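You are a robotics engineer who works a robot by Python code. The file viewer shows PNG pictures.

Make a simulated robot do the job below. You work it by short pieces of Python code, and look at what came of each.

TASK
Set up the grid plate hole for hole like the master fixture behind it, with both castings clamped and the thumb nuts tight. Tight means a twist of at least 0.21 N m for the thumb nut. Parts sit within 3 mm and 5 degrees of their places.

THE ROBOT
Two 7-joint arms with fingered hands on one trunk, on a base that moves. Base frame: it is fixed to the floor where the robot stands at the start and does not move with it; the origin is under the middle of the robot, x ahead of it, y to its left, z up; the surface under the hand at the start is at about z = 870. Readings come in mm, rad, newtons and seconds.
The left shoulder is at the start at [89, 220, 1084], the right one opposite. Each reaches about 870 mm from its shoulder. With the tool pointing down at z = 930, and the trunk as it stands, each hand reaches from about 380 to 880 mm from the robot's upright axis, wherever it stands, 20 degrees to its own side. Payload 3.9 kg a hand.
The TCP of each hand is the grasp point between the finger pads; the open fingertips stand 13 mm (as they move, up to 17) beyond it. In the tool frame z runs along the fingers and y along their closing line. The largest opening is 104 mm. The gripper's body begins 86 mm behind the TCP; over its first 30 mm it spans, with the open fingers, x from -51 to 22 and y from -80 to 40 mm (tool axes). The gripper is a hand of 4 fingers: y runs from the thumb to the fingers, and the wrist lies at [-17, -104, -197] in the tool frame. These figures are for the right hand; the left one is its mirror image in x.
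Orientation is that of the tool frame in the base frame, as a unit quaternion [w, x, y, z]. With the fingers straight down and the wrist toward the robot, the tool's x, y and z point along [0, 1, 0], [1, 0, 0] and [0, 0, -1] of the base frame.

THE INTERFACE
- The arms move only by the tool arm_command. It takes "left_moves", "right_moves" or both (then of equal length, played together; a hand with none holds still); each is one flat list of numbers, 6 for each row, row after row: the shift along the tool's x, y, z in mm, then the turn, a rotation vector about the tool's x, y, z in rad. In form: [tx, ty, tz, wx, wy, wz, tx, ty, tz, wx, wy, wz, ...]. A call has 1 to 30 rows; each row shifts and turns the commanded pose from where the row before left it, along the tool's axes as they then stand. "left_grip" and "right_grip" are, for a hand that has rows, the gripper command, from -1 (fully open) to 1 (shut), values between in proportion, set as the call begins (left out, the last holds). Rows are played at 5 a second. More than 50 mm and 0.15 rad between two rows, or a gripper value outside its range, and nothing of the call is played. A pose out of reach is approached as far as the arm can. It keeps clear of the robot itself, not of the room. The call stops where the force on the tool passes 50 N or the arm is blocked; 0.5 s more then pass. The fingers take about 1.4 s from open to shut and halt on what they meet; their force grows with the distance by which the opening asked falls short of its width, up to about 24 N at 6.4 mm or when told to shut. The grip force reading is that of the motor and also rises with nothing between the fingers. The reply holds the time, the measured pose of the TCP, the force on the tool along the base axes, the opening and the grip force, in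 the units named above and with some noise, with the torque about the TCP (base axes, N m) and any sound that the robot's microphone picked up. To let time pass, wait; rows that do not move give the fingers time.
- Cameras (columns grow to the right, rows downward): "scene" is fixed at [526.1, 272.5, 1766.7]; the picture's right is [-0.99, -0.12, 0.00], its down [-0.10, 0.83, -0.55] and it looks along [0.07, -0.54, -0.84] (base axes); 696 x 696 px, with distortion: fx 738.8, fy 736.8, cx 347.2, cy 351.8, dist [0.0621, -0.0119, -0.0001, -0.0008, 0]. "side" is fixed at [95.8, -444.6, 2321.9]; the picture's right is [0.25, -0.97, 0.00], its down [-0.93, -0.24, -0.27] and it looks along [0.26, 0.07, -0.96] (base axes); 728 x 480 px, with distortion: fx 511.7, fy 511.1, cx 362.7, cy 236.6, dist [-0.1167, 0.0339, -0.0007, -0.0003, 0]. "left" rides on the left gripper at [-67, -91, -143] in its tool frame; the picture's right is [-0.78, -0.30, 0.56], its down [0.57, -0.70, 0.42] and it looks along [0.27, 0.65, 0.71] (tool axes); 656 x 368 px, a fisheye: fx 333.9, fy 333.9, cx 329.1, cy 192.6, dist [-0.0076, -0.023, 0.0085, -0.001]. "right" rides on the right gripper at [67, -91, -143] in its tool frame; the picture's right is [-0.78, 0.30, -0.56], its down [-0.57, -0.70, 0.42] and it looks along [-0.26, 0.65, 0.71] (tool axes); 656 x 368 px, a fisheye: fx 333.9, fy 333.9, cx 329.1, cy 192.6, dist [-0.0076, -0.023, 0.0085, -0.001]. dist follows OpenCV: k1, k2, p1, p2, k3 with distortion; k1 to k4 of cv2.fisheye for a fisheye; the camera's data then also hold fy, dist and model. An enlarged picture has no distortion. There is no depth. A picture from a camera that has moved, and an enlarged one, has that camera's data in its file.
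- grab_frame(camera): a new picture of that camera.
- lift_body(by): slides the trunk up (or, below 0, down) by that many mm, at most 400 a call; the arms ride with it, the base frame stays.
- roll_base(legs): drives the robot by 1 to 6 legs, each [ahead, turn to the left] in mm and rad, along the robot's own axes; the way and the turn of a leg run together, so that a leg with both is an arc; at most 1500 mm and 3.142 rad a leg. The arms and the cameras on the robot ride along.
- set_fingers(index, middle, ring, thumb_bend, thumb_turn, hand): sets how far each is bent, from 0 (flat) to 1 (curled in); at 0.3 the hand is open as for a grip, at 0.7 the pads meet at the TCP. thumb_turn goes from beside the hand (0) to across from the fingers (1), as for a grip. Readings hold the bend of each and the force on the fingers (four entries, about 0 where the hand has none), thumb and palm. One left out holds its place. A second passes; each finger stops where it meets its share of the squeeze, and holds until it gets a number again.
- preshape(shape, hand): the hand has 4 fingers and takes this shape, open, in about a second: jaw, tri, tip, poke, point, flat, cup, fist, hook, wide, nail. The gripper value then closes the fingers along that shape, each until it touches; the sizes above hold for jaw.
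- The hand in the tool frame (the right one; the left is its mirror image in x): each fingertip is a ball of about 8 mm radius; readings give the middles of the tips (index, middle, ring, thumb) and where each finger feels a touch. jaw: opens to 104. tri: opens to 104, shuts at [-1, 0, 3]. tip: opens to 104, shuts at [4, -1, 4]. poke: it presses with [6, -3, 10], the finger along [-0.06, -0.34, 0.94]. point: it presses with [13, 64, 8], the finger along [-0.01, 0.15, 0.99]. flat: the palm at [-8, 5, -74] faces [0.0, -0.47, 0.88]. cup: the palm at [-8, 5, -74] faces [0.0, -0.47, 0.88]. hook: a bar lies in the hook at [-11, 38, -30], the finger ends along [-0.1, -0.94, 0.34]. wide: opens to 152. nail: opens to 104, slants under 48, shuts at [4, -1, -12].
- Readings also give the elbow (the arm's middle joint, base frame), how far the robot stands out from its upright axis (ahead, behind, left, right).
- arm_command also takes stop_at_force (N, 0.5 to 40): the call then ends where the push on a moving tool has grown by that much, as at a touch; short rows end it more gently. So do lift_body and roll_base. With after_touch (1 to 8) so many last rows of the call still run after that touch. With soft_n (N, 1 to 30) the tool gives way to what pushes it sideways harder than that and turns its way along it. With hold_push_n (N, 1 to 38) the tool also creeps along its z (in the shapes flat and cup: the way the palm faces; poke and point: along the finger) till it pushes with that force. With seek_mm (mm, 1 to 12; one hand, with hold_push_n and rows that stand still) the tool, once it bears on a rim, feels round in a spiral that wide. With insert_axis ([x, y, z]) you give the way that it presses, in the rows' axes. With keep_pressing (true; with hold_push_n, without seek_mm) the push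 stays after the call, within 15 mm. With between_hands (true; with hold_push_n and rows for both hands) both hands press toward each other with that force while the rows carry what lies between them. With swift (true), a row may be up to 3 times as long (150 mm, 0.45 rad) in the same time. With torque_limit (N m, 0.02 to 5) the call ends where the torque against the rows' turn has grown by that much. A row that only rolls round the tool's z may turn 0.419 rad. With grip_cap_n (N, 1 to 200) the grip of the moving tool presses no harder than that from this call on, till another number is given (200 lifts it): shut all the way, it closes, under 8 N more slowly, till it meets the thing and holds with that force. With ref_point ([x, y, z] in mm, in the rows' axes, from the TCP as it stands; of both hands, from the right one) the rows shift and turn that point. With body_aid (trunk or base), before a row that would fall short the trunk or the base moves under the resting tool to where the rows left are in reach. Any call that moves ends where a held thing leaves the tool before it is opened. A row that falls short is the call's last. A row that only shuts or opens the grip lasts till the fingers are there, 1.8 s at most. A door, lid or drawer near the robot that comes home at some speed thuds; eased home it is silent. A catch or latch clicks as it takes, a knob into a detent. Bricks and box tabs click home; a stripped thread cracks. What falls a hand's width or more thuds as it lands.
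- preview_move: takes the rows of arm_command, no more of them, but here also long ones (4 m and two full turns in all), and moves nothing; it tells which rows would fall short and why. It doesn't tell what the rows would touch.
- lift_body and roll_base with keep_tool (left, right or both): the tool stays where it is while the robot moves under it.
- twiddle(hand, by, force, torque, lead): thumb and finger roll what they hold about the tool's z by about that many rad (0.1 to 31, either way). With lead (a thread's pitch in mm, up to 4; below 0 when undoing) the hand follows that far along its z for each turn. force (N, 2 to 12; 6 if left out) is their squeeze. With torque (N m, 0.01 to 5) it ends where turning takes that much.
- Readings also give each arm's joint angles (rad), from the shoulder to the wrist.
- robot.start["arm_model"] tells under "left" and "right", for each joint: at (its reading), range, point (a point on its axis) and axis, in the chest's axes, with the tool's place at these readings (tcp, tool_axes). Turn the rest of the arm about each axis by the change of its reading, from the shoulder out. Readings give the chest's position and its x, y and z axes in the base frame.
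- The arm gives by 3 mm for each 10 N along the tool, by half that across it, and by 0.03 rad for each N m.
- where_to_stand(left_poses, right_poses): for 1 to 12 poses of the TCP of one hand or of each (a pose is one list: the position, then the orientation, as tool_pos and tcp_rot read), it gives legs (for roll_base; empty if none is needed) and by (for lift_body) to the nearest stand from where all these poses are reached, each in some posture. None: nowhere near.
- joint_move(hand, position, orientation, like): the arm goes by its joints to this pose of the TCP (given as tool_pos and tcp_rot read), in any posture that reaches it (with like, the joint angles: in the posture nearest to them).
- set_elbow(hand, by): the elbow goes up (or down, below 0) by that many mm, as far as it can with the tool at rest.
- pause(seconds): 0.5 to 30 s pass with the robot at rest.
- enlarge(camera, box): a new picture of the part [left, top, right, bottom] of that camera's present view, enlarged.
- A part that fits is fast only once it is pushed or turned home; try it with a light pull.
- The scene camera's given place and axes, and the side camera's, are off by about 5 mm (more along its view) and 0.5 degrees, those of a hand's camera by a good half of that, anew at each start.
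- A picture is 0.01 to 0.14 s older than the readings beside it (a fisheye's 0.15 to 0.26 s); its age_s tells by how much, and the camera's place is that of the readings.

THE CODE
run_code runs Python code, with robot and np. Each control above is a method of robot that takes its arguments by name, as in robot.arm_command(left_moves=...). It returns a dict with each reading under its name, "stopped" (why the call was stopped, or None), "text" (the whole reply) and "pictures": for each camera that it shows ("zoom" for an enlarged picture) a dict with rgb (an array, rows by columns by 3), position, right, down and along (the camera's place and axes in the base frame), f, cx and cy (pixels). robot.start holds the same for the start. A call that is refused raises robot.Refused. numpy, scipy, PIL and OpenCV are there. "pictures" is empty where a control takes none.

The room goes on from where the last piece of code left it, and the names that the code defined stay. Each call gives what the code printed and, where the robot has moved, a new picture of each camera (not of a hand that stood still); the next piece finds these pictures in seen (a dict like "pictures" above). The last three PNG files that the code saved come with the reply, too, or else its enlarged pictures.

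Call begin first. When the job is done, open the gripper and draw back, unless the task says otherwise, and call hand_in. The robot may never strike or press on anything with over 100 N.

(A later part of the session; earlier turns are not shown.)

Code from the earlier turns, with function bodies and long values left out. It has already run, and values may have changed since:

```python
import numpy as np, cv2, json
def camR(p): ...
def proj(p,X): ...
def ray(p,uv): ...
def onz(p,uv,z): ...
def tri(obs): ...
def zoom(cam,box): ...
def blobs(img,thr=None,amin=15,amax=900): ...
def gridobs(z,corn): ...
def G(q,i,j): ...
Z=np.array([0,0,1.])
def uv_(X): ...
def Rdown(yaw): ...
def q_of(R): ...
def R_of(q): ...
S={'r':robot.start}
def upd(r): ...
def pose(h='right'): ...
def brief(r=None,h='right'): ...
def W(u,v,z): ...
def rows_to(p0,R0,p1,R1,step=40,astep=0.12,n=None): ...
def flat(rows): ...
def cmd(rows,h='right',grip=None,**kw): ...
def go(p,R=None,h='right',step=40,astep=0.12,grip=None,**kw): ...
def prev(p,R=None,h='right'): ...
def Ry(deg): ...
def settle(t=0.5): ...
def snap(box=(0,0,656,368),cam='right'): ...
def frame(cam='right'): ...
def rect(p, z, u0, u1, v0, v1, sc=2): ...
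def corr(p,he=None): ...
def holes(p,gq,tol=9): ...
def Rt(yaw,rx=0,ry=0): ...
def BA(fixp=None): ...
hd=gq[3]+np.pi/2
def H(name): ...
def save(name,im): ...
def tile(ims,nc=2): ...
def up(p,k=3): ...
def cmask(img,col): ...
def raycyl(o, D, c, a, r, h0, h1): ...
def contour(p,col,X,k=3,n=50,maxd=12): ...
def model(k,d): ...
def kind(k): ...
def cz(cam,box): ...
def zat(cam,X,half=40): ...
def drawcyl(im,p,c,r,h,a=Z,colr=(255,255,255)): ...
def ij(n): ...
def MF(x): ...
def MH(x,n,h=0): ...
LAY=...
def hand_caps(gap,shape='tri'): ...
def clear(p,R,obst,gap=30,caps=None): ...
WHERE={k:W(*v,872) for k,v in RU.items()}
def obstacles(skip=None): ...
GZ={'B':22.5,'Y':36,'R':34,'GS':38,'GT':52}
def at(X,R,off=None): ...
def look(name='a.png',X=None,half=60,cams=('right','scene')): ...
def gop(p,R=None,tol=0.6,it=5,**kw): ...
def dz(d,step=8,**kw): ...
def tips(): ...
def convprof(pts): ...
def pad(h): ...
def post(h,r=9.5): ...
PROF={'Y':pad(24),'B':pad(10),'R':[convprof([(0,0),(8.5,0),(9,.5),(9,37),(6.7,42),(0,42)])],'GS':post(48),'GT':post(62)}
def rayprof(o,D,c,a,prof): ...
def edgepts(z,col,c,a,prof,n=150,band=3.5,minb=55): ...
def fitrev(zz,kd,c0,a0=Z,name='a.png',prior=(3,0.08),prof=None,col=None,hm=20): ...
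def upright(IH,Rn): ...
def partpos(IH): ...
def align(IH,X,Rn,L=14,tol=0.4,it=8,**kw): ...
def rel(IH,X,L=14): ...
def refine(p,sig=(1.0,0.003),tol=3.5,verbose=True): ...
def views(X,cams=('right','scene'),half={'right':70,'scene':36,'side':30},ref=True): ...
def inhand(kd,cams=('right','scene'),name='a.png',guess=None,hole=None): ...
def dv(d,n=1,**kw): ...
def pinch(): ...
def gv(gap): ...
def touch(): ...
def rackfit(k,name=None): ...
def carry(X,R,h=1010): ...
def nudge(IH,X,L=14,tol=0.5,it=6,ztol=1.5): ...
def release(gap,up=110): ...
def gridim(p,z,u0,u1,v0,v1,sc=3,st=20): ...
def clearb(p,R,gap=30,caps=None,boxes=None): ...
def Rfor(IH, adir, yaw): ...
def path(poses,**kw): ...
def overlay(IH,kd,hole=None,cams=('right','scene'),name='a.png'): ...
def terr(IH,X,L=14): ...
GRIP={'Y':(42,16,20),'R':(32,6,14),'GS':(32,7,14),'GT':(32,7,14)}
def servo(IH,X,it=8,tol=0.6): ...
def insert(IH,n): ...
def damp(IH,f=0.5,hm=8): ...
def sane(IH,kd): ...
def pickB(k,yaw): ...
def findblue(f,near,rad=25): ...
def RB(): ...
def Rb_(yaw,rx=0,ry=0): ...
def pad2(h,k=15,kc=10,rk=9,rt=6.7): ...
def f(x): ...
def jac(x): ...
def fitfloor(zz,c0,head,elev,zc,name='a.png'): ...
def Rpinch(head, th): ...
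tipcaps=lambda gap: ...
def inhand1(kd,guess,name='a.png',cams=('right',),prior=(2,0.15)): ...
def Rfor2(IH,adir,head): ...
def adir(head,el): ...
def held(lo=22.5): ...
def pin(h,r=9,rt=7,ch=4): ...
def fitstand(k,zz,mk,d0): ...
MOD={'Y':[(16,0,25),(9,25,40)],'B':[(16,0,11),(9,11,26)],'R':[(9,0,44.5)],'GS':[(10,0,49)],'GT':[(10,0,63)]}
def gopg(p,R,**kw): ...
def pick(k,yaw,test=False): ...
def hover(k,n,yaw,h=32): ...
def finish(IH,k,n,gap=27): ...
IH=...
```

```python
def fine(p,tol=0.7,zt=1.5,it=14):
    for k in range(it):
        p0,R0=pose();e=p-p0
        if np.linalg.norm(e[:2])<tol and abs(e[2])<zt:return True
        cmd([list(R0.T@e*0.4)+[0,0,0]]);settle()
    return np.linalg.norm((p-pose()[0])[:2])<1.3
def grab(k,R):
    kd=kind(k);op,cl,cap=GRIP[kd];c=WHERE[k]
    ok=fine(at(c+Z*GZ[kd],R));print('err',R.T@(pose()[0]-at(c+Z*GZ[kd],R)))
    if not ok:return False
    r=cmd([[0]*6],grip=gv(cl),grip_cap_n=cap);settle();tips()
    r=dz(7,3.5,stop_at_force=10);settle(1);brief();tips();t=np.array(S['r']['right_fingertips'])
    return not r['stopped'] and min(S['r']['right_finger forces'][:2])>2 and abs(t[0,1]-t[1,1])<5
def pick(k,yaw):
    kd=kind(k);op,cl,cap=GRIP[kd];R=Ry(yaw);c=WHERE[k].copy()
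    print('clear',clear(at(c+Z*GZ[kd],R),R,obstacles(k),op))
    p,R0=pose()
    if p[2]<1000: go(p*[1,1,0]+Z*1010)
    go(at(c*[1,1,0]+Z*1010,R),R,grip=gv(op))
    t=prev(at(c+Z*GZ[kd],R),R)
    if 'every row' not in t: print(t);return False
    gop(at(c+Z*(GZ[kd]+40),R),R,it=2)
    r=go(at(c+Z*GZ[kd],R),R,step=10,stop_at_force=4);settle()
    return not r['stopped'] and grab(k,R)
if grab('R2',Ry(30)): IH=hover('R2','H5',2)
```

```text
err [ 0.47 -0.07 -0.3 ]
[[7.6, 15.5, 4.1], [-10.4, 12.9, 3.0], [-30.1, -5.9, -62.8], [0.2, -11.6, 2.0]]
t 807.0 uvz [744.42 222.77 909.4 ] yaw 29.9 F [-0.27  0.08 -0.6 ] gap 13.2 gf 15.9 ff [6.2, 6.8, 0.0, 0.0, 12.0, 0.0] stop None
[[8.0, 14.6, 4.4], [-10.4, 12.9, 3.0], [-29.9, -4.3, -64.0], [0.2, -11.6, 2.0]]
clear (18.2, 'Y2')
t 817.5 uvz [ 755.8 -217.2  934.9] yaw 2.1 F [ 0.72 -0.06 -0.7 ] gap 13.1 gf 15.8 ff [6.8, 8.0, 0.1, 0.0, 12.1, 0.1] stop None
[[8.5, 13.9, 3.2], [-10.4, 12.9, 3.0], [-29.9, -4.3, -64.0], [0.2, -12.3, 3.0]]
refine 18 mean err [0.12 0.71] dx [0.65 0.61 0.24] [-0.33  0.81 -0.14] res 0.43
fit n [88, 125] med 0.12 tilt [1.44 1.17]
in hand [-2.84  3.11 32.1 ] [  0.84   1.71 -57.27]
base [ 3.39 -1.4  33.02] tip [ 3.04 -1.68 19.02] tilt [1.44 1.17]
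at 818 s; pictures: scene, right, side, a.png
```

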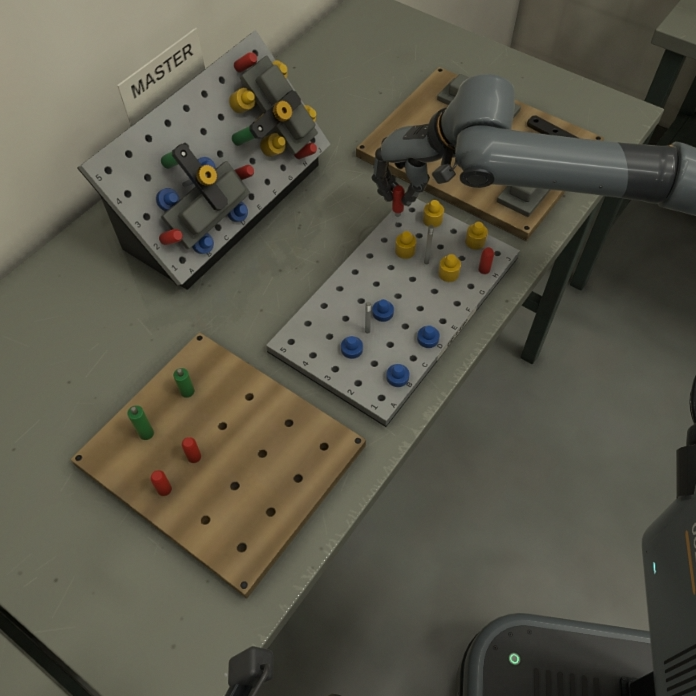

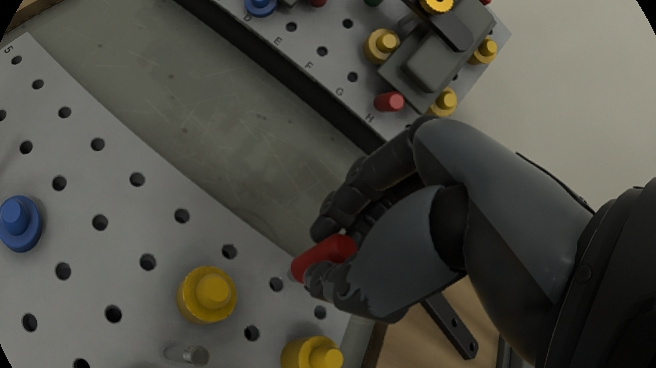

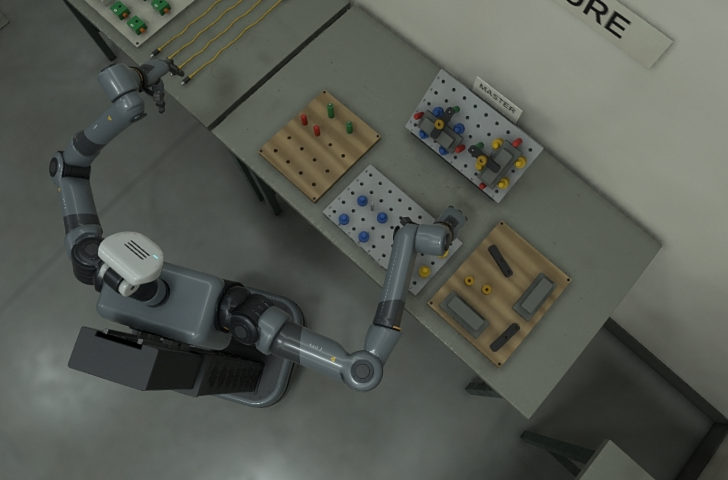

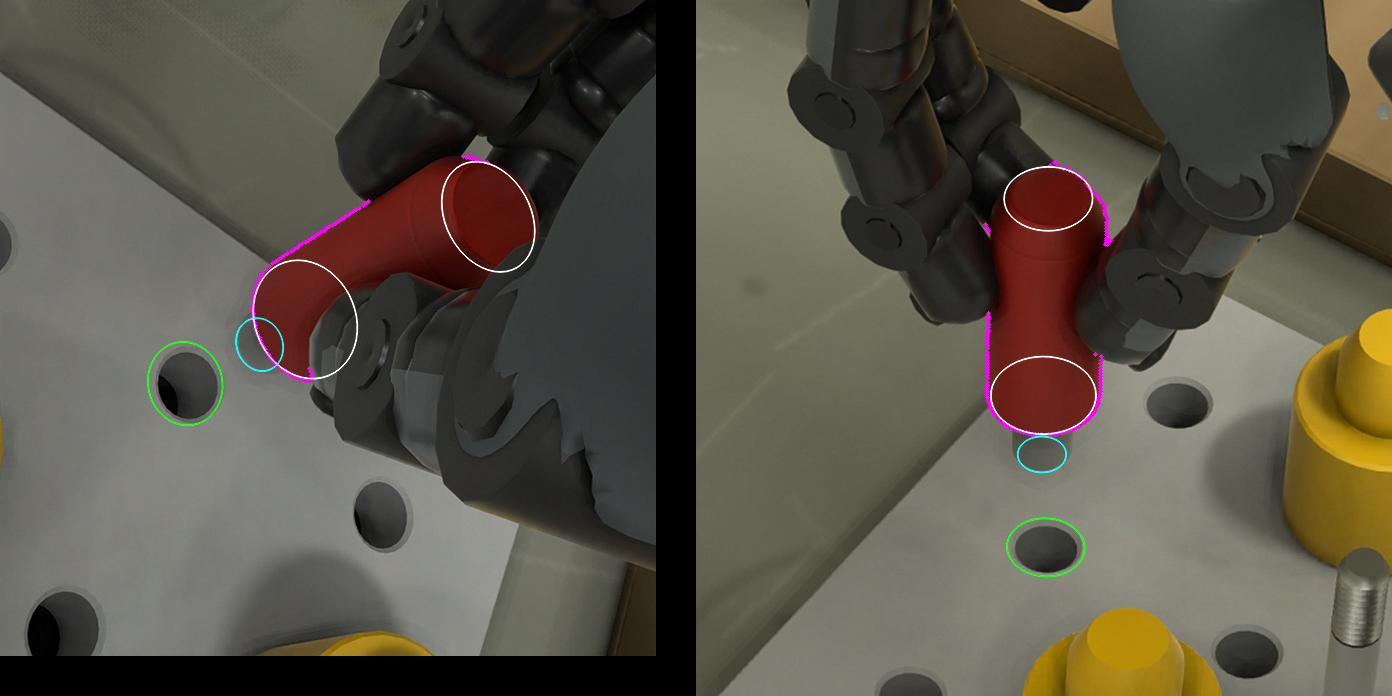

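```python
if finish(IH,'R2','H5') and pick('R3',40):
    IH=hover('R3','E2',10)
    if finish(IH,'R3','E2') and pick('R4',40): IH=hover('R4','A2',25)
```

```text
sane True
base [-0.09  0.57 20.01] tip [-0.36  0.33  6.02] tilt [1.1  0.99]
first stop at 12.4 True
None
t 839.2 uvz [ 754.07 -218.83  901.4 ] yaw 2.1 F [-1.49  0.44  3.3 ] gap 13.3 gf 15.6 ff [8.0, 8.4, 0.0, 0.0, 13.4, 0.0] stop None
base [ 1.95 -2.86 -0.48] tip [  1.73  -3.06 -14.48] tilt [0.89 0.85]
clear (12.6, 'R4')
err [ 0.38  0.58 -0.1 ]
[[7.5, 14.9, 3.9], [-11.2, 13.8, 2.6], [-30.0, -5.0, -63.2], [-0.1, -12.6, 1.4]]
t 869.4 uvz [742.79 278.61 909.3 ] yaw 39.9 F [-1.12 -0.04 -1.1 ] gap 15.5 gf 16.1 ff [6.3, 5.4, 0.1, 0.1, 11.1, 0.0] stop None
[[7.5, 14.9, 3.9], [-11.2, 13.8, 2.6], [-30.0, -5.0, -63.2], [-0.1, -12.6, 1.4]]
clear (12.9, 'B3')
t 880.2 uvz [632.44 -97.56 933.9 ] yaw 10.0 F [-0.1  0.4 -0.9] gap 14.3 gf 15.9 ff [7.3, 6.2, 0.0, 0.0, 11.0, 0.0] stop None
[[7.3, 14.4, 3.5], [-10.7, 14.4, 3.3], [-29.5, -4.7, -64.9], [0.5, -12.9, 2.1]]
refine 19 mean err [-1.6  -0.46] dx [ 0.61 -0.63 -0.  ] [-2.33 -0.14 -0.09] res 0.44
fit n [91, 127] med 0.11 tilt [4.   1.55]
in hand [-2.27  2.02 31.13] [  0.81   4.05 -57.15]
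base [-1.01 -0.79 32.96] tip [-1.99 -1.17 19.  ] tilt [4.   1.55]
sane True
base [ 0.51  0.71 19.63] tip [-0.27  0.43  5.65] tilt [3.18 1.15]
first stop at 1.1 False
t 888.1 uvz [635.05 -96.49 902.1 ] yaw 10.0 F [-0.79 -0.43  2.5 ] gap 15.1 gf 15.8 ff [7.2, 7.6, 0.0, 0.0, 12.3, 0.0] stop None
base [2.08 0.38 1.14] tip [  1.34   0.05 -12.83] tilt [3.03 1.35]
clear (28.8, 'GT')
err [-0.32  0.18 -0.5 ]
[[9.0, 14.3, 4.1], [-10.5, 12.3, 3.9], [-29.7, -6.5, -63.1], [0.6, -13.1, 2.6]]
t 904.9 uvz [744.2  335.53 908.1 ] yaw 39.9 F [ 0.57  0.42 -1.1 ] gap 11.5 gf 16.6 ff [8.1, 6.9, 0.1, 0.0, 14.4, 0.0] stop None
[[9.0, 14.3, 4.1], [-11.1, 12.1, 2.3], [-29.9, -4.2, -64.2], [0.6, -14.2, 1.9]]
clear (16.3, 'B2')
t 914.3 uvz [635.72  59.94 935.9 ] yaw 24.7 F [-0.02 -0.58 -0.5 ] gap 11.1 gf 15.7 ff [8.7, 7.4, 0.0, 0.0, 13.6, 0.0] stop None
[[9.0, 14.3, 4.1], [-11.1, 12.1, 2.3], [-29.9, -4.2, -64.2], [0.4, -12.3, 2.9]]
refine 7 mean err [-1.15 -0.68] dx [ 0.18 -0.64  0.7 ] [-1.58 -0.73 -0.59] res 0.53
fit n [82, 122] med 0.12 tilt [1.88 1.37]
in hand [-0.85  2.93 33.39] [  0.05   1.89 -57.27]
base [ 2.88 -1.24 32.69] tip [ 2.42 -1.58 18.7 ] tilt [1.88 1.37]
at 914 s; pictures: scene, right, side, a.png
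```

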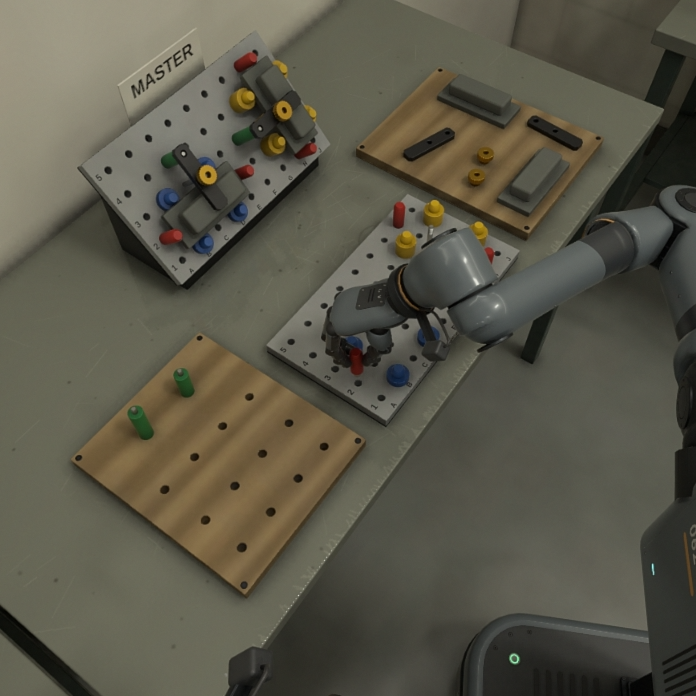

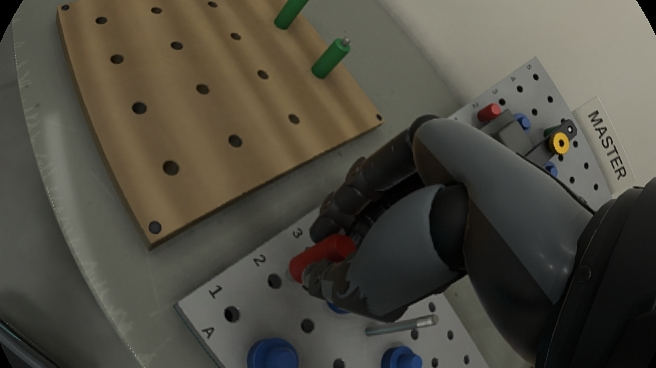

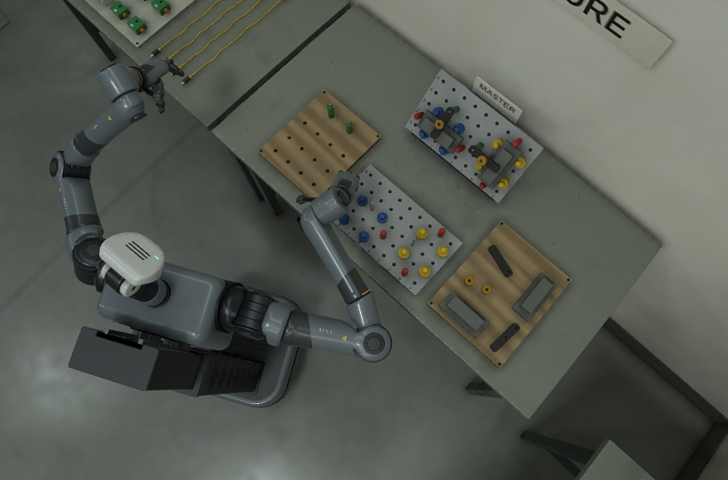

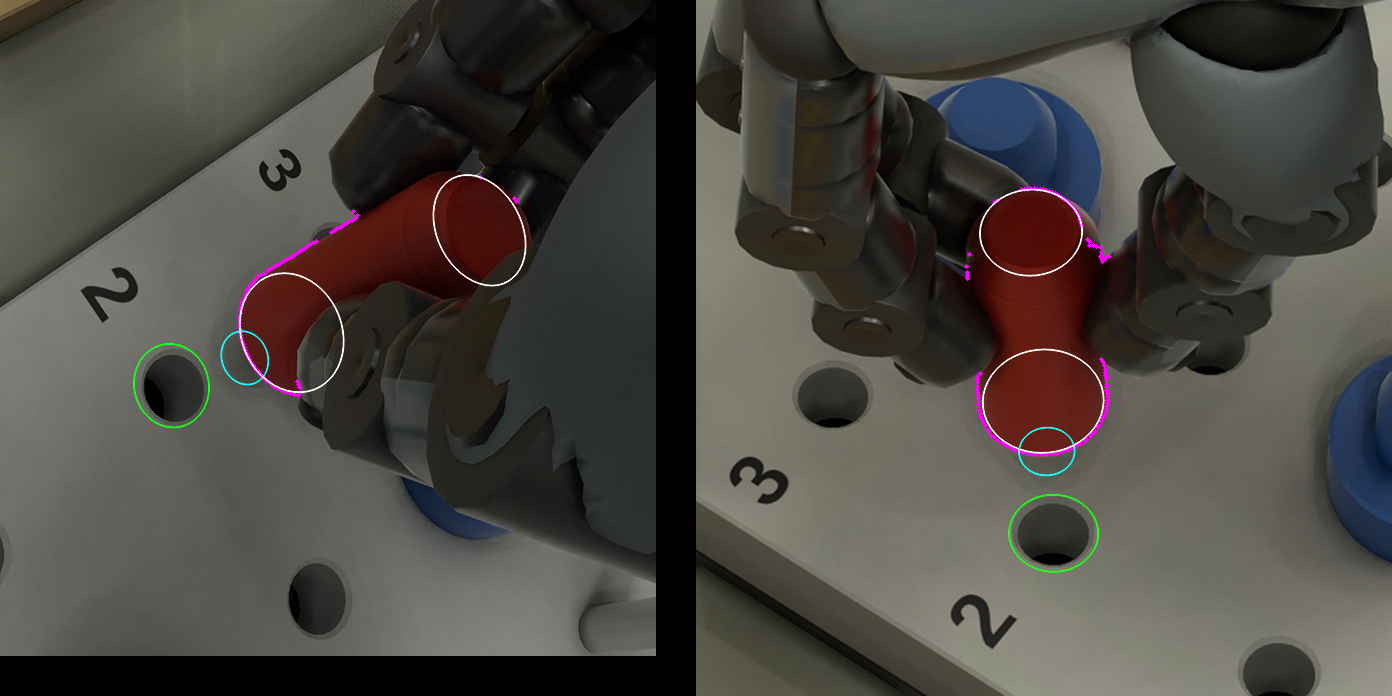

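```python
if finish(IH,'R4','A2') and pick('GS',35): IH=hover('GS','C4',62)
```

```text
sane True
base [ 0.57  0.68 21.79] tip [0.19 0.38 7.79] tilt [1.54 1.21]
first stop at -1.1 False
t 924.5 uvz [633.1   60.78 902.1 ] yaw 24.6 F [ 1.49 -0.44  0.  ] gap 11.3 gf 15.9 ff [9.6, 8.3, 0.0, 0.0, 13.8, 0.0] stop None
base [ 0.61 -0.38 -1.1 ] tip [  0.32  -0.7  -15.09] tilt [1.21 1.31]
clear (32.4, 'GT')
err [-0.04 -0.13 -0.3 ]
[[7.9, 16.7, 3.2], [-11.0, 14.4, 3.3], [-30.6, -6.0, -63.2], [0.4, -13.0, 0.8]]
t 951.4 uvz [818.12 210.46 913.2 ] yaw 35.3 F [-0.01  0.22 -1.5 ] gap 13.7 gf 15.6 ff [7.9, 6.1, 0.0, 0.0, 13.4, 0.1] stop None
[[8.2, 14.7, 3.8], [-11.0, 14.4, 3.3], [-30.7, -4.4, -64.0], [-0.1, -11.9, 2.1]]
clear (16.0, 'B3')
t 961.2 uvz [713.9  -20.32 938.5 ] yaw 61.6 F [-0.22 -0.01 -1.4 ] gap 13.8 gf 15.8 ff [8.1, 6.9, 0.1, 0.1, 13.0, 0.1] stop None
[[8.2, 14.7, 3.8], [-11.0, 14.4, 3.3], [-30.7, -4.4, -64.0], [-0.1, -11.9, 2.1]]
refine 12 mean err [-0.48 -0.11] dx [ 0.26  0.32 -0.  ] [-1.62 -0.77  0.11] res 0.41
fit n [106, 146] med 0.11 tilt [0.51 2.46]
in hand [-2.85  2.48 37.97] [  0.71   2.41 -57.24]
base [ 1.84 -0.81 30.72] tip [ 1.71 -1.41 16.73] tilt [0.51 2.46]
at 961 s; pictures: scene, right, side, a.png
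```

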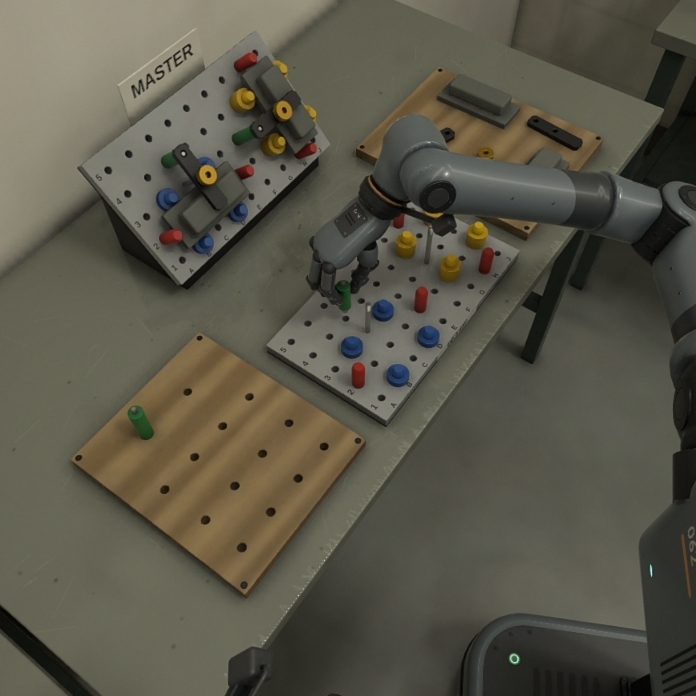

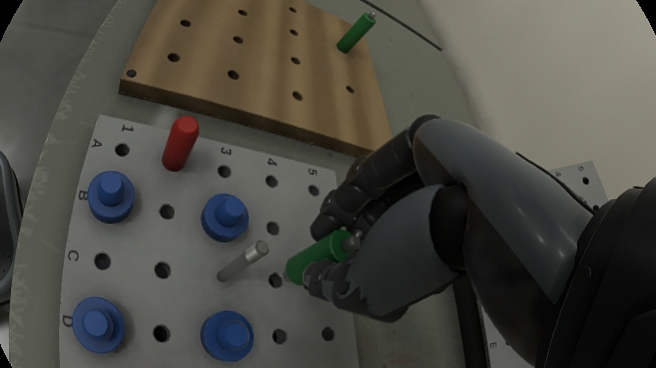

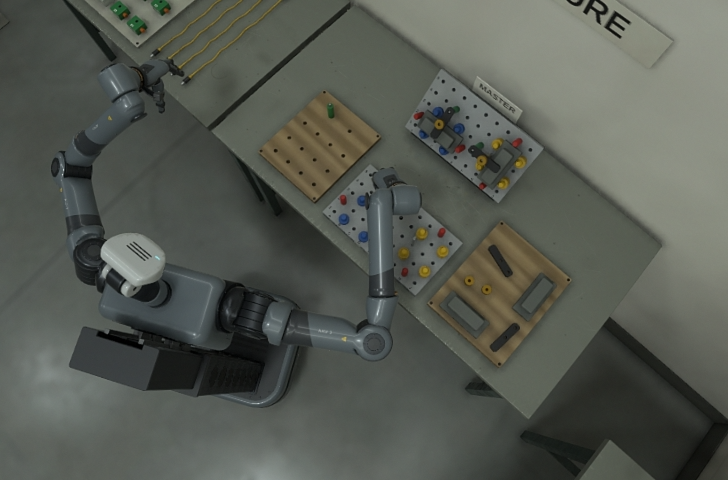

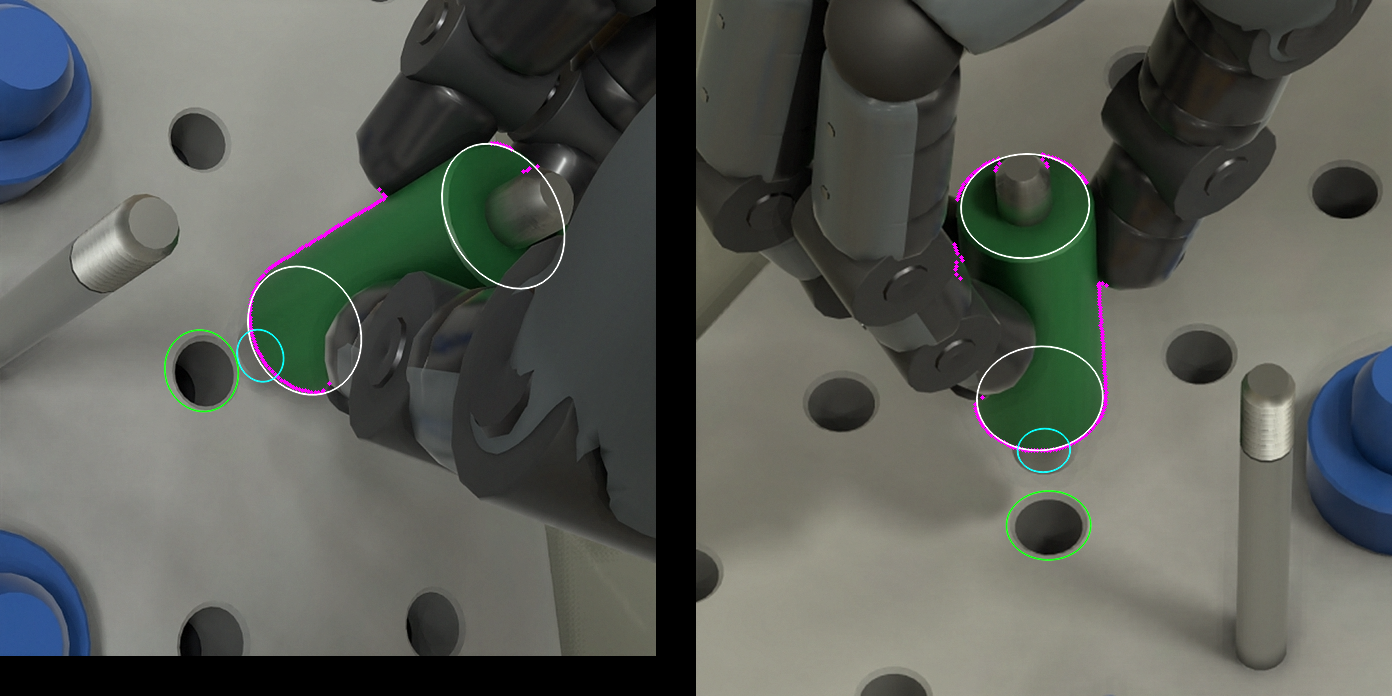

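```python
if finish(IH,'GS','C4',28) and pick('GT',45): IH=hover('GT','F3',46)
```

```text
sane True
base [ 0.54  1.7  20.7 ] tip [0.41 1.24 6.71] tilt [0.53 1.85]
first stop at 12.8 True
stopped in row 2 (right hand): it sank and bears again, or is held from two sides; the commanded pose is now the measured one
t 975.6 uvz [713.14 -18.92 905.9 ] yaw 61.5 F [ 0.08 -0.98  0.5 ] gap 15.0 gf 16.0 ff [8.1, 8.0, 0.0, 0.0, 13.6, 0.1] stop stopped in row 2 (right hand): it sank and bears again, or is held from two sides; the commanded pose is now the measured one
base [ 1.06  0.87 -1.9 ] tip [  0.93   0.39 -15.89] tilt [0.53 1.97]
clear (235.2, 'R4')
err [ 0.22 -0.65  0.  ]
[[7.6, 15.7, 4.4], [-11.3, 14.2, 3.5], [-30.5, -5.7, -62.7], [-0.4, -12.9, 1.4]]
t 994.8 uvz [818.22 291.5  923.9 ] yaw 45.2 F [-1.    0.37 -1.3 ] gap 14.4 gf 16.3 ff [5.8, 6.7, 0.1, 0.1, 12.1, 0.0] stop None
[[7.6, 15.7, 4.4], [-11.3, 14.2, 3.5], [-30.1, -5.6, -63.9], [-1.3, -12.8, 1.4]]
clear (12.4, 'G3')
t 1005.6 uvz [ 673.35 -141.66  950.  ] yaw 46.2 F [ 0.69 -0.42 -1.9 ] gap 14.3 gf 16.5 ff [7.2, 7.0, 0.1, 0.1, 12.0, 0.1] stop None
[[7.5, 14.1, 3.3], [-11.3, 14.2, 3.5], [-30.1, -5.6, -63.9], [0.2, -12.5, 2.0]]
refine 18 mean err [-0.44  0.27] dx [ 0.63  0.17 -0.3 ] [ 0.35  0.18 -0.37] res 0.55
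fit n [118, 150] med 0.20 tilt [1.85 2.22]
in hand [-1.45  0.37 48.06] [  0.39   2.74 -57.23]
base [-1.29 -3.68 32.13] tip [-1.74 -4.22 18.15] tilt [1.85 2.22]
at 1006 s; pictures: scene, right, side, a.png
```

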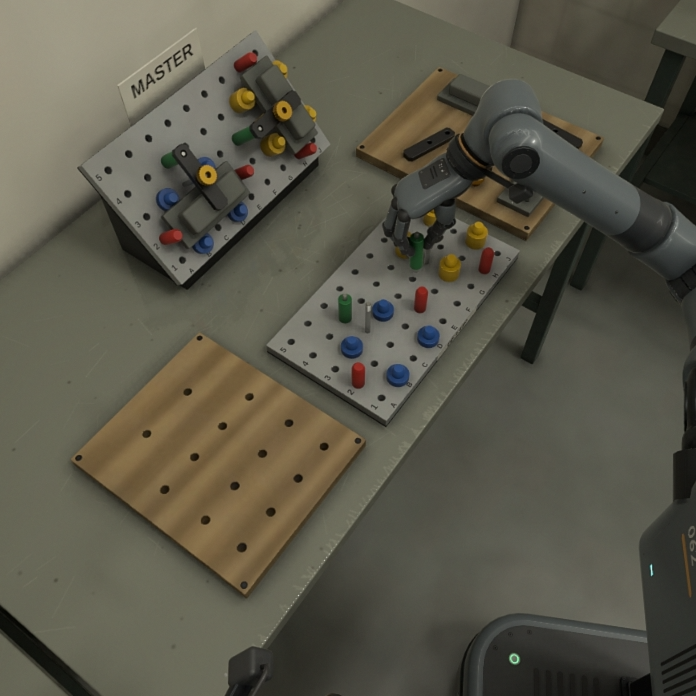

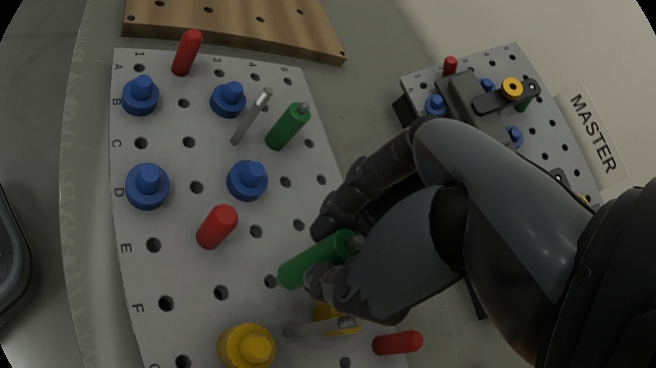

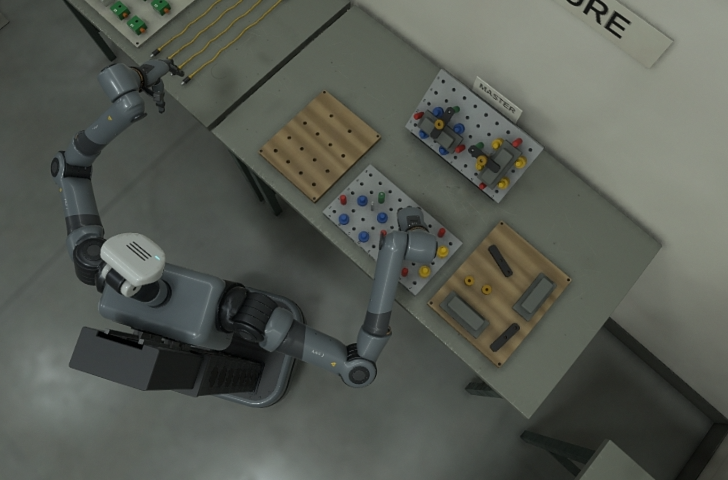

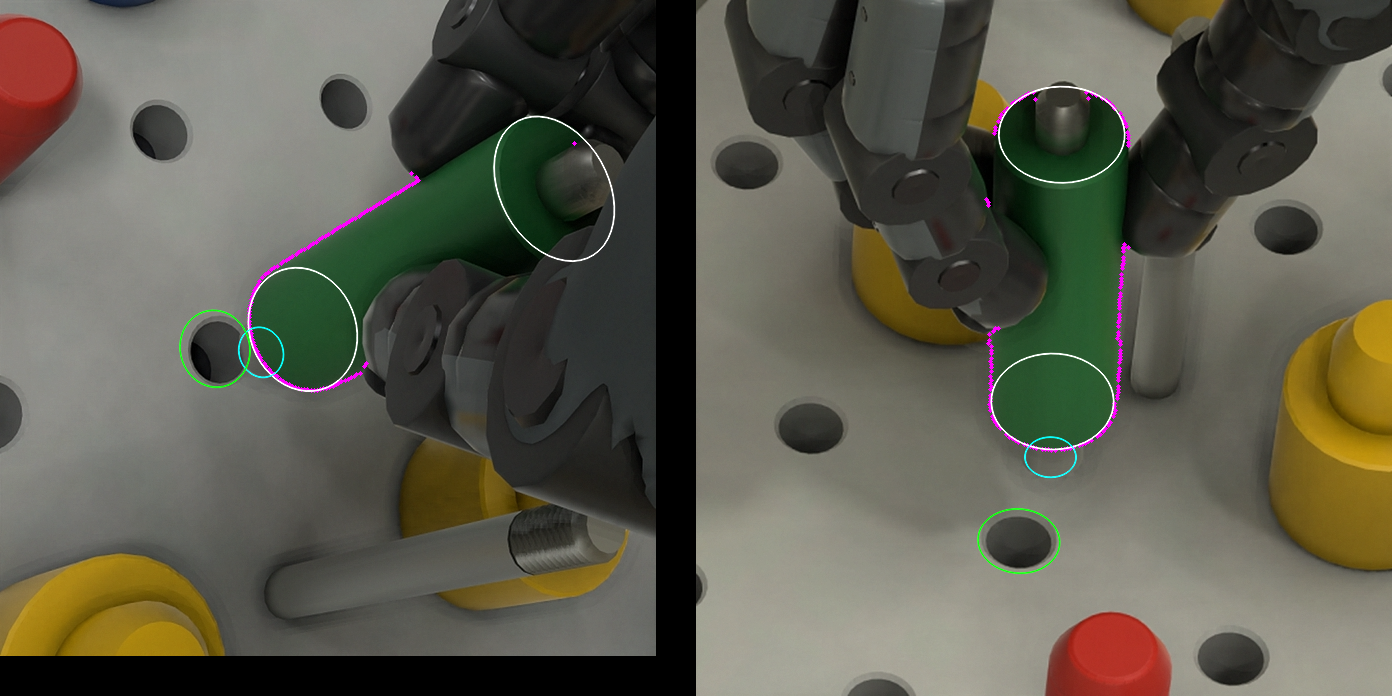

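```python
IHd=damp(IH,.7,44);R=upright(IHd,Ry(46));go(H('F3')+Z*26-R@IHd[0],R,step=6);settle()
IH=inhand('GT',hole=H('F3'),guess=IH,name=None)
if finish(IH,'GT','F3',28):
    go(W(600,60,1050),Ry(50));settle()
    z=cz('scene',[255,175,525,445]);im=z['rgb'].copy()
    for n,kd in LAY.items():
        drawcyl(im,z,H(n),{'GS':9.3,'GT':9.3}.get(kd,7),MOD[kd][-1][2])
    save('a.png',im)
    z1=cz('scene',[425,55,535,140]);z2=cz('scene',[485,135,585,225]);z3=cz('side',[425,215,580,370])
    save('b.png',np.clip(tile([z1['rgb'],z2['rgb']])*1.3,0,255).astype(np.uint8));save('c.png',z3['rgb'])
```

```text
refine 17 mean err [ 0.41 -0.9 ] dx [-0.69 -0.89  0.17] [ 0.45 -0.12 -0.47] res 0.39
fit n [122, 150] med 0.15 tilt [ 0.24 -0.92]
in hand [-0.06  1.03 47.96] [ -1.04   1.52 -57.27]
sane True
base [ 0.12 -0.23 18.91] tip [0.15 0.02 4.91] tilt [-0.12 -0.99]
first stop at -0.5 False
t 1014.5 uvz [ 672.29 -142.01  917.2 ] yaw 46.2 F [1.08 1.16 2.3 ] gap 15.3 gf 16.3 ff [7.7, 8.7, 0.0, 0.0, 12.8, 0.0] stop None
base [-1.24 -1.56 -0.5 ] tip [ -1.24  -1.34 -14.5 ] tilt [ 0.01 -0.89]
at 1021 s; pictures: scene, right, side, a.png, b.png, c.png
```

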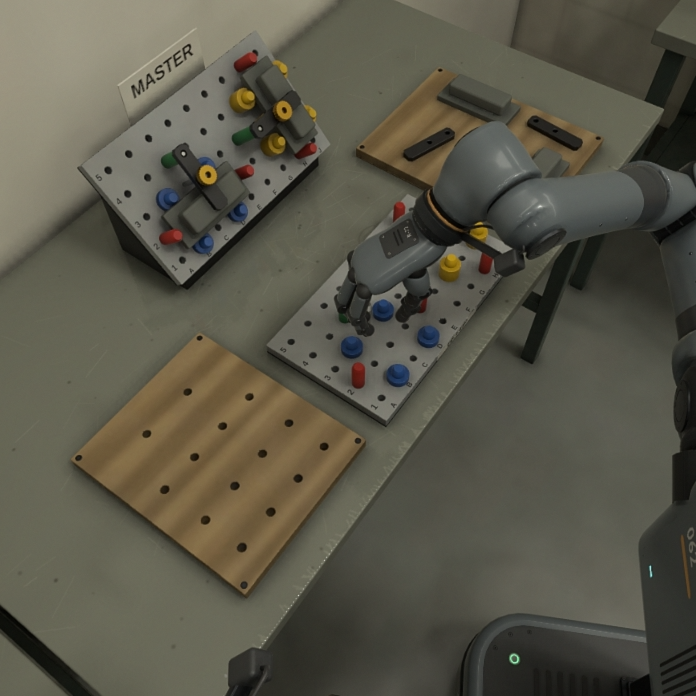

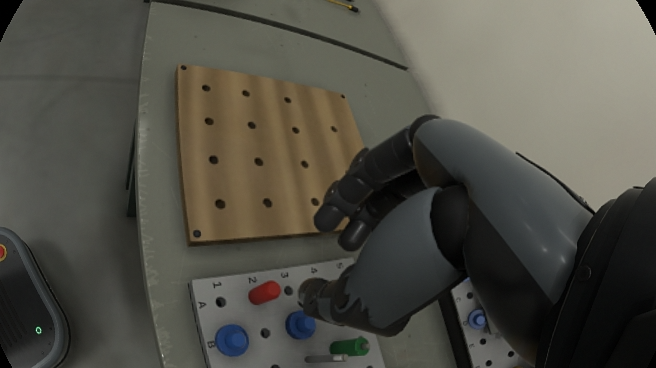

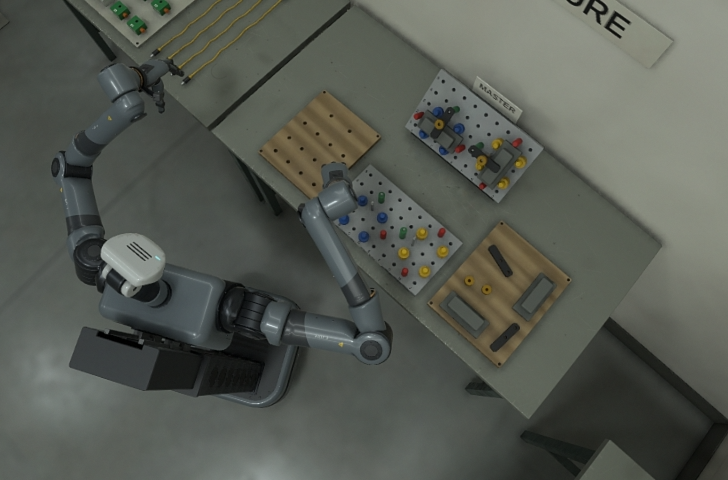

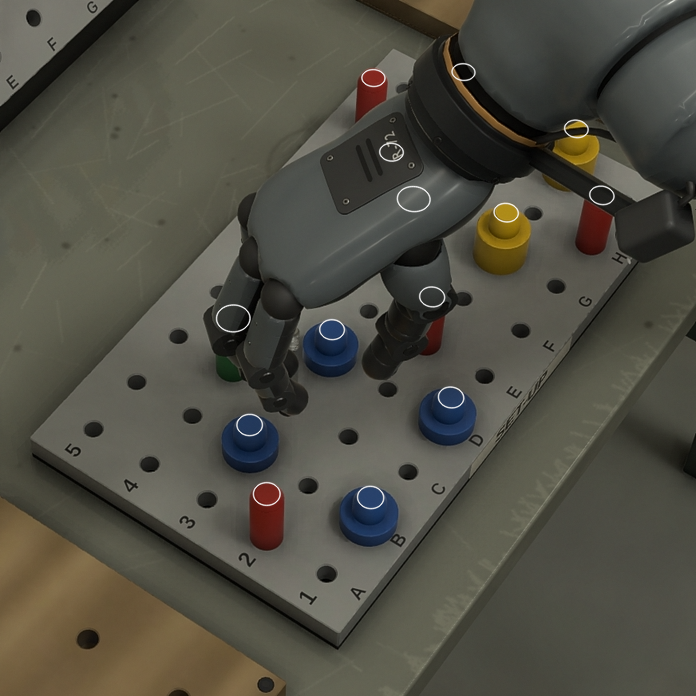

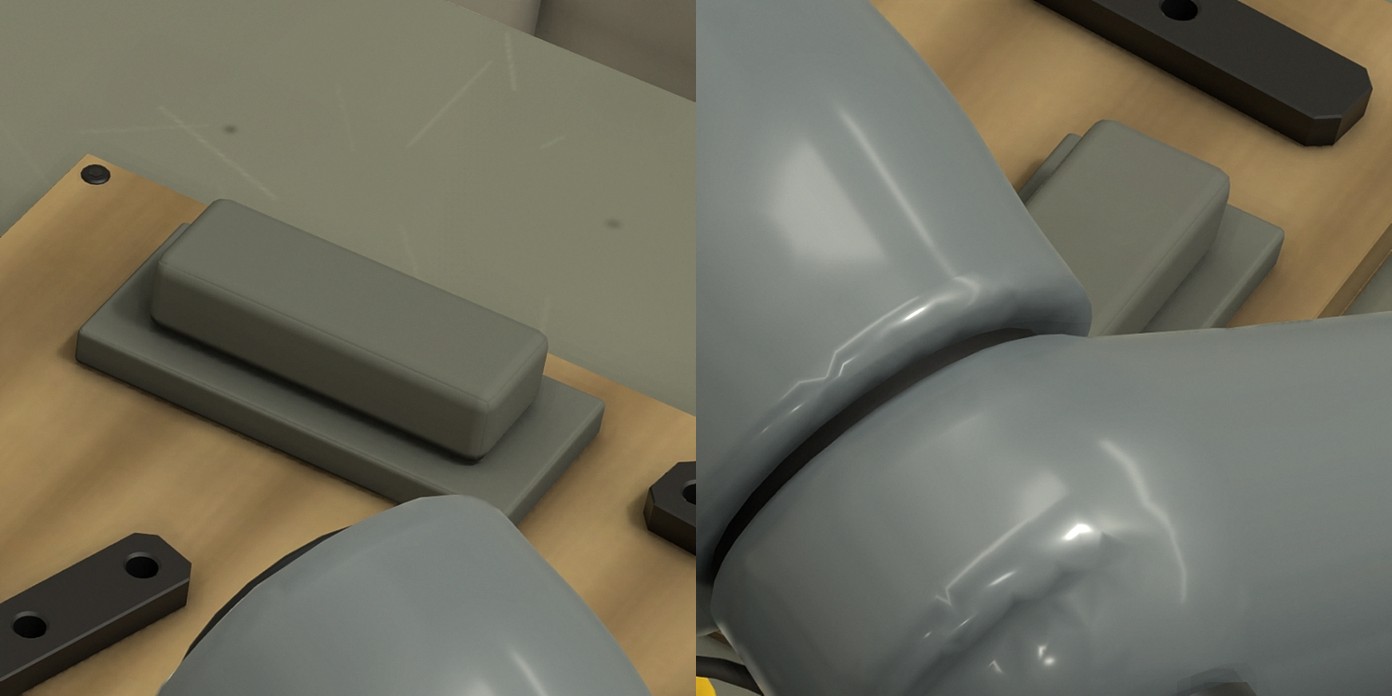

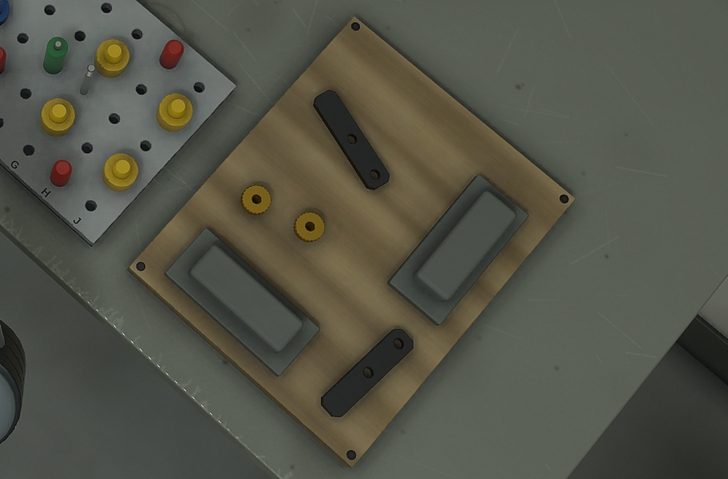

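```python
def PQ(u,v,z,y): return [float(x) for x in list(W(u,v,z))+q_of(Ry(y))]
poses=[PQ(625,-413,900,0),PQ(636,-8,910,0),PQ(636,-8,1020,0),PQ(788,-543,900,90),PQ(788,-543,1010,90),PQ(665,-219,925,90),PQ(820,-400,885,-18),PQ(660,-19,990,90),PQ(676,-190,990,0),PQ(650,-550,885,-95),PQ(676,-19,970,20)]
r=robot.where_to_stand(right_poses=poses);print(r['text'])
r=robot.where_to_stand(right_poses=poses[:9]+poses[10:]);print(r['text'])
print(S['r']['robot x, y, heading'],uv_(RB()[0]))
```

```text
legs: [[0.0, -1.571], [375.0, 0.0], [0.0, 1.571]]
by: 200.0
legs: [[0.0, -1.571], [375.0, 0.0], [0.0, 1.571]]
by: 200.0
[115.0, 74.8, -0.003] [ 65.14 120.73   0.  ]
at 1021 s; pictures: scene, side
```

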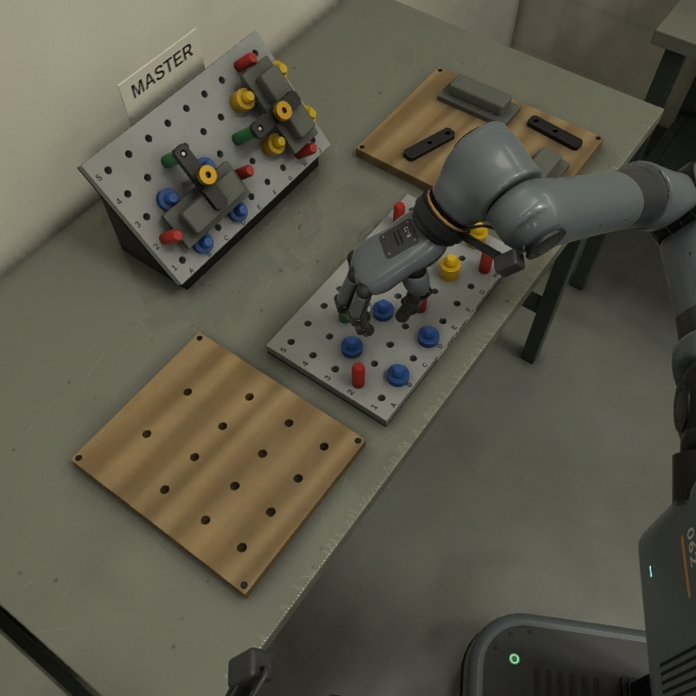

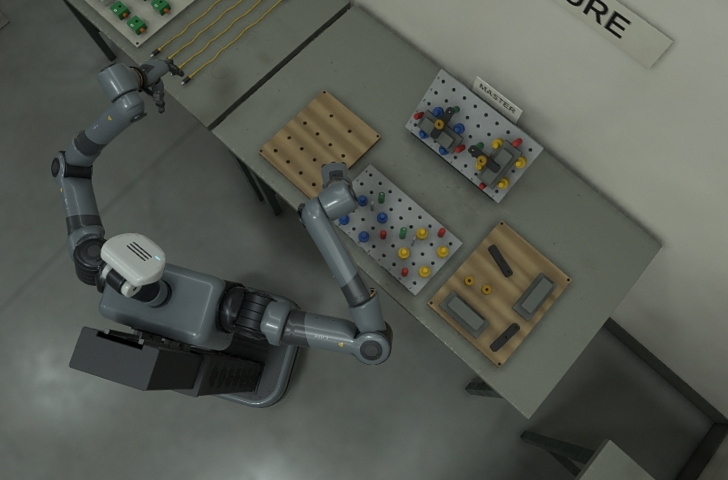

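```python
b,Rb=RB()
for rel_,yw in(((220,520,960),1.0),((260,500,1000),0.8)):
    print(prev(b+Rb@rel_,Rdown(yw),'left').split('\n')[0])
pl,Rl=pose('left')
r=go(b+Rb@[420,430,1100],Rdown(0.6),'left');print(r['stopped'],uv_(pose('left')[0]))
r=go(b+Rb@[220,520,960],Rdown(1.0),'left');print(r['stopped'],r['left_tool_pos'],r['left_elbow'],r['left_joint angles'],r['stands out'])
```

```text
left hand would fall short: row 5, 6, 7, 8, 9 (row 5: joint 1, 4 at its end (1 is at the shoulder); short by 30.0 mm and 0.052 rad; another posture of the arm reaches the last pose; with body_aid the robot looks for a place from which the rows are in reach)
left hand would fall short: row 5, 6, 7, 8 (row 5: joint 4 at its end (1 is at the shoulder); short by 11.0 mm and 0.017 rad; another posture of the arm reaches the last pose; with body_aid the robot looks for a place from which the rows are in reach)
None [ 228.65  698.48 1100.1 ]
None [451.9, 544.7, 1041.8] [55.7, 564.0, 1090.0] [-0.965, 1.269, 1.37, 2.52, 1.3, -1.655, 1.147] [505.0, 243.0, 559.0, 582.0]
at 1025 s; pictures: scene, left, side
```

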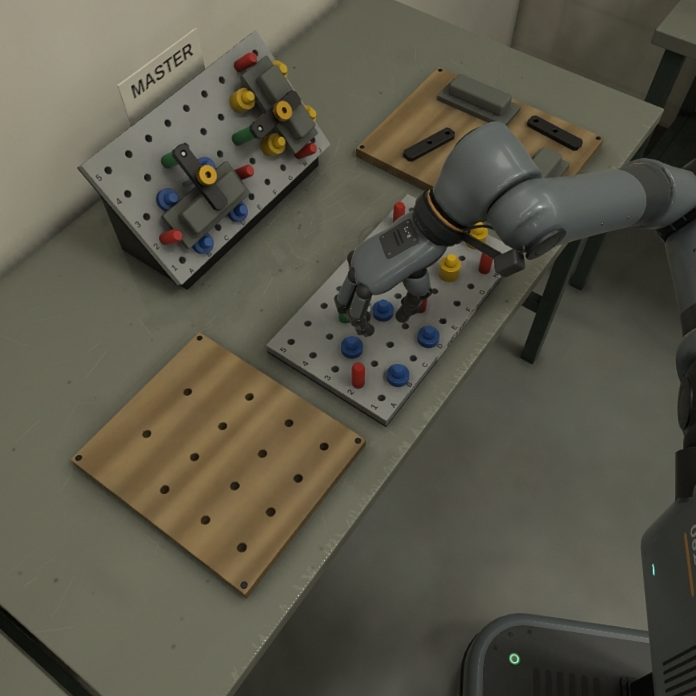

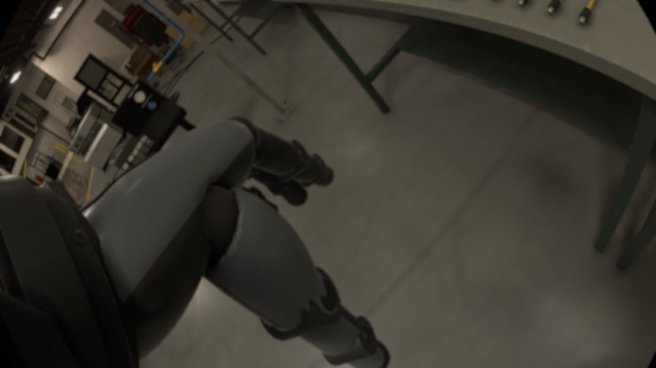

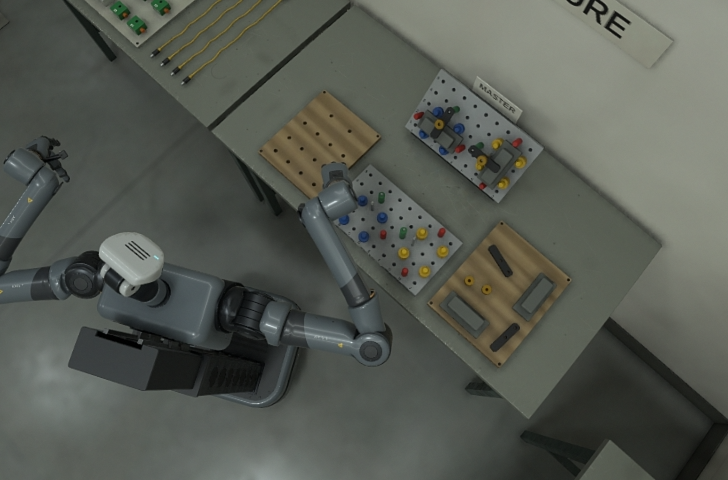

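```python
r=upd(robot.lift_body(by=100));print(r['stopped'],r['left_tool_pos'],r['right_tool_pos'])
def drive(u,v,head):
    x,y,h=S['r']['robot x, y, heading'];t=W(u,v,0);d=t[:2]-[x,y];a=np.arctan2(d[1],d[0]);wr=lambda q:(q+np.pi)%(2*np.pi)-np.pi
    legs=[[0,float(wr(a-h))],[float(np.linalg.norm(d)),0],[0,float(wr(hd+np.radians(head)-a))]];print(legs)
    r=upd(robot.roll_base(legs=legs));print(r['stopped'],uv_(RB()[0]),np.degrees(r['robot x, y, heading'][2]-hd));return r
r=drive(205,-175,0);brief();print(uv_(r['left_tool_pos']),uv_(r['left_elbow']))
```

```text
None [452.5, 545.3, 1142.4] [555.6, -237.0, 1150.1]
[[0, -1.6253924287720936], [327.13925523084043, 0], [0, 1.129041736510838]]
None [ 204.89 -174.95    0.  ] -0.4382730496268385
t 1036.0 uvz [ 647.15 -492.9  1150.8 ] yaw 21.1 F [-0.51 -0.73  0.1 ] gap 30.7 gf 0.1 ff [0.0, 0.0, 0.0, 0.1, 0.0, 0.1] stop None
[ 549.71  286.75 1142.5 ] [ 156.42  312.57 1195.8 ]
at 1036 s; pictures: scene, right, left, side
```

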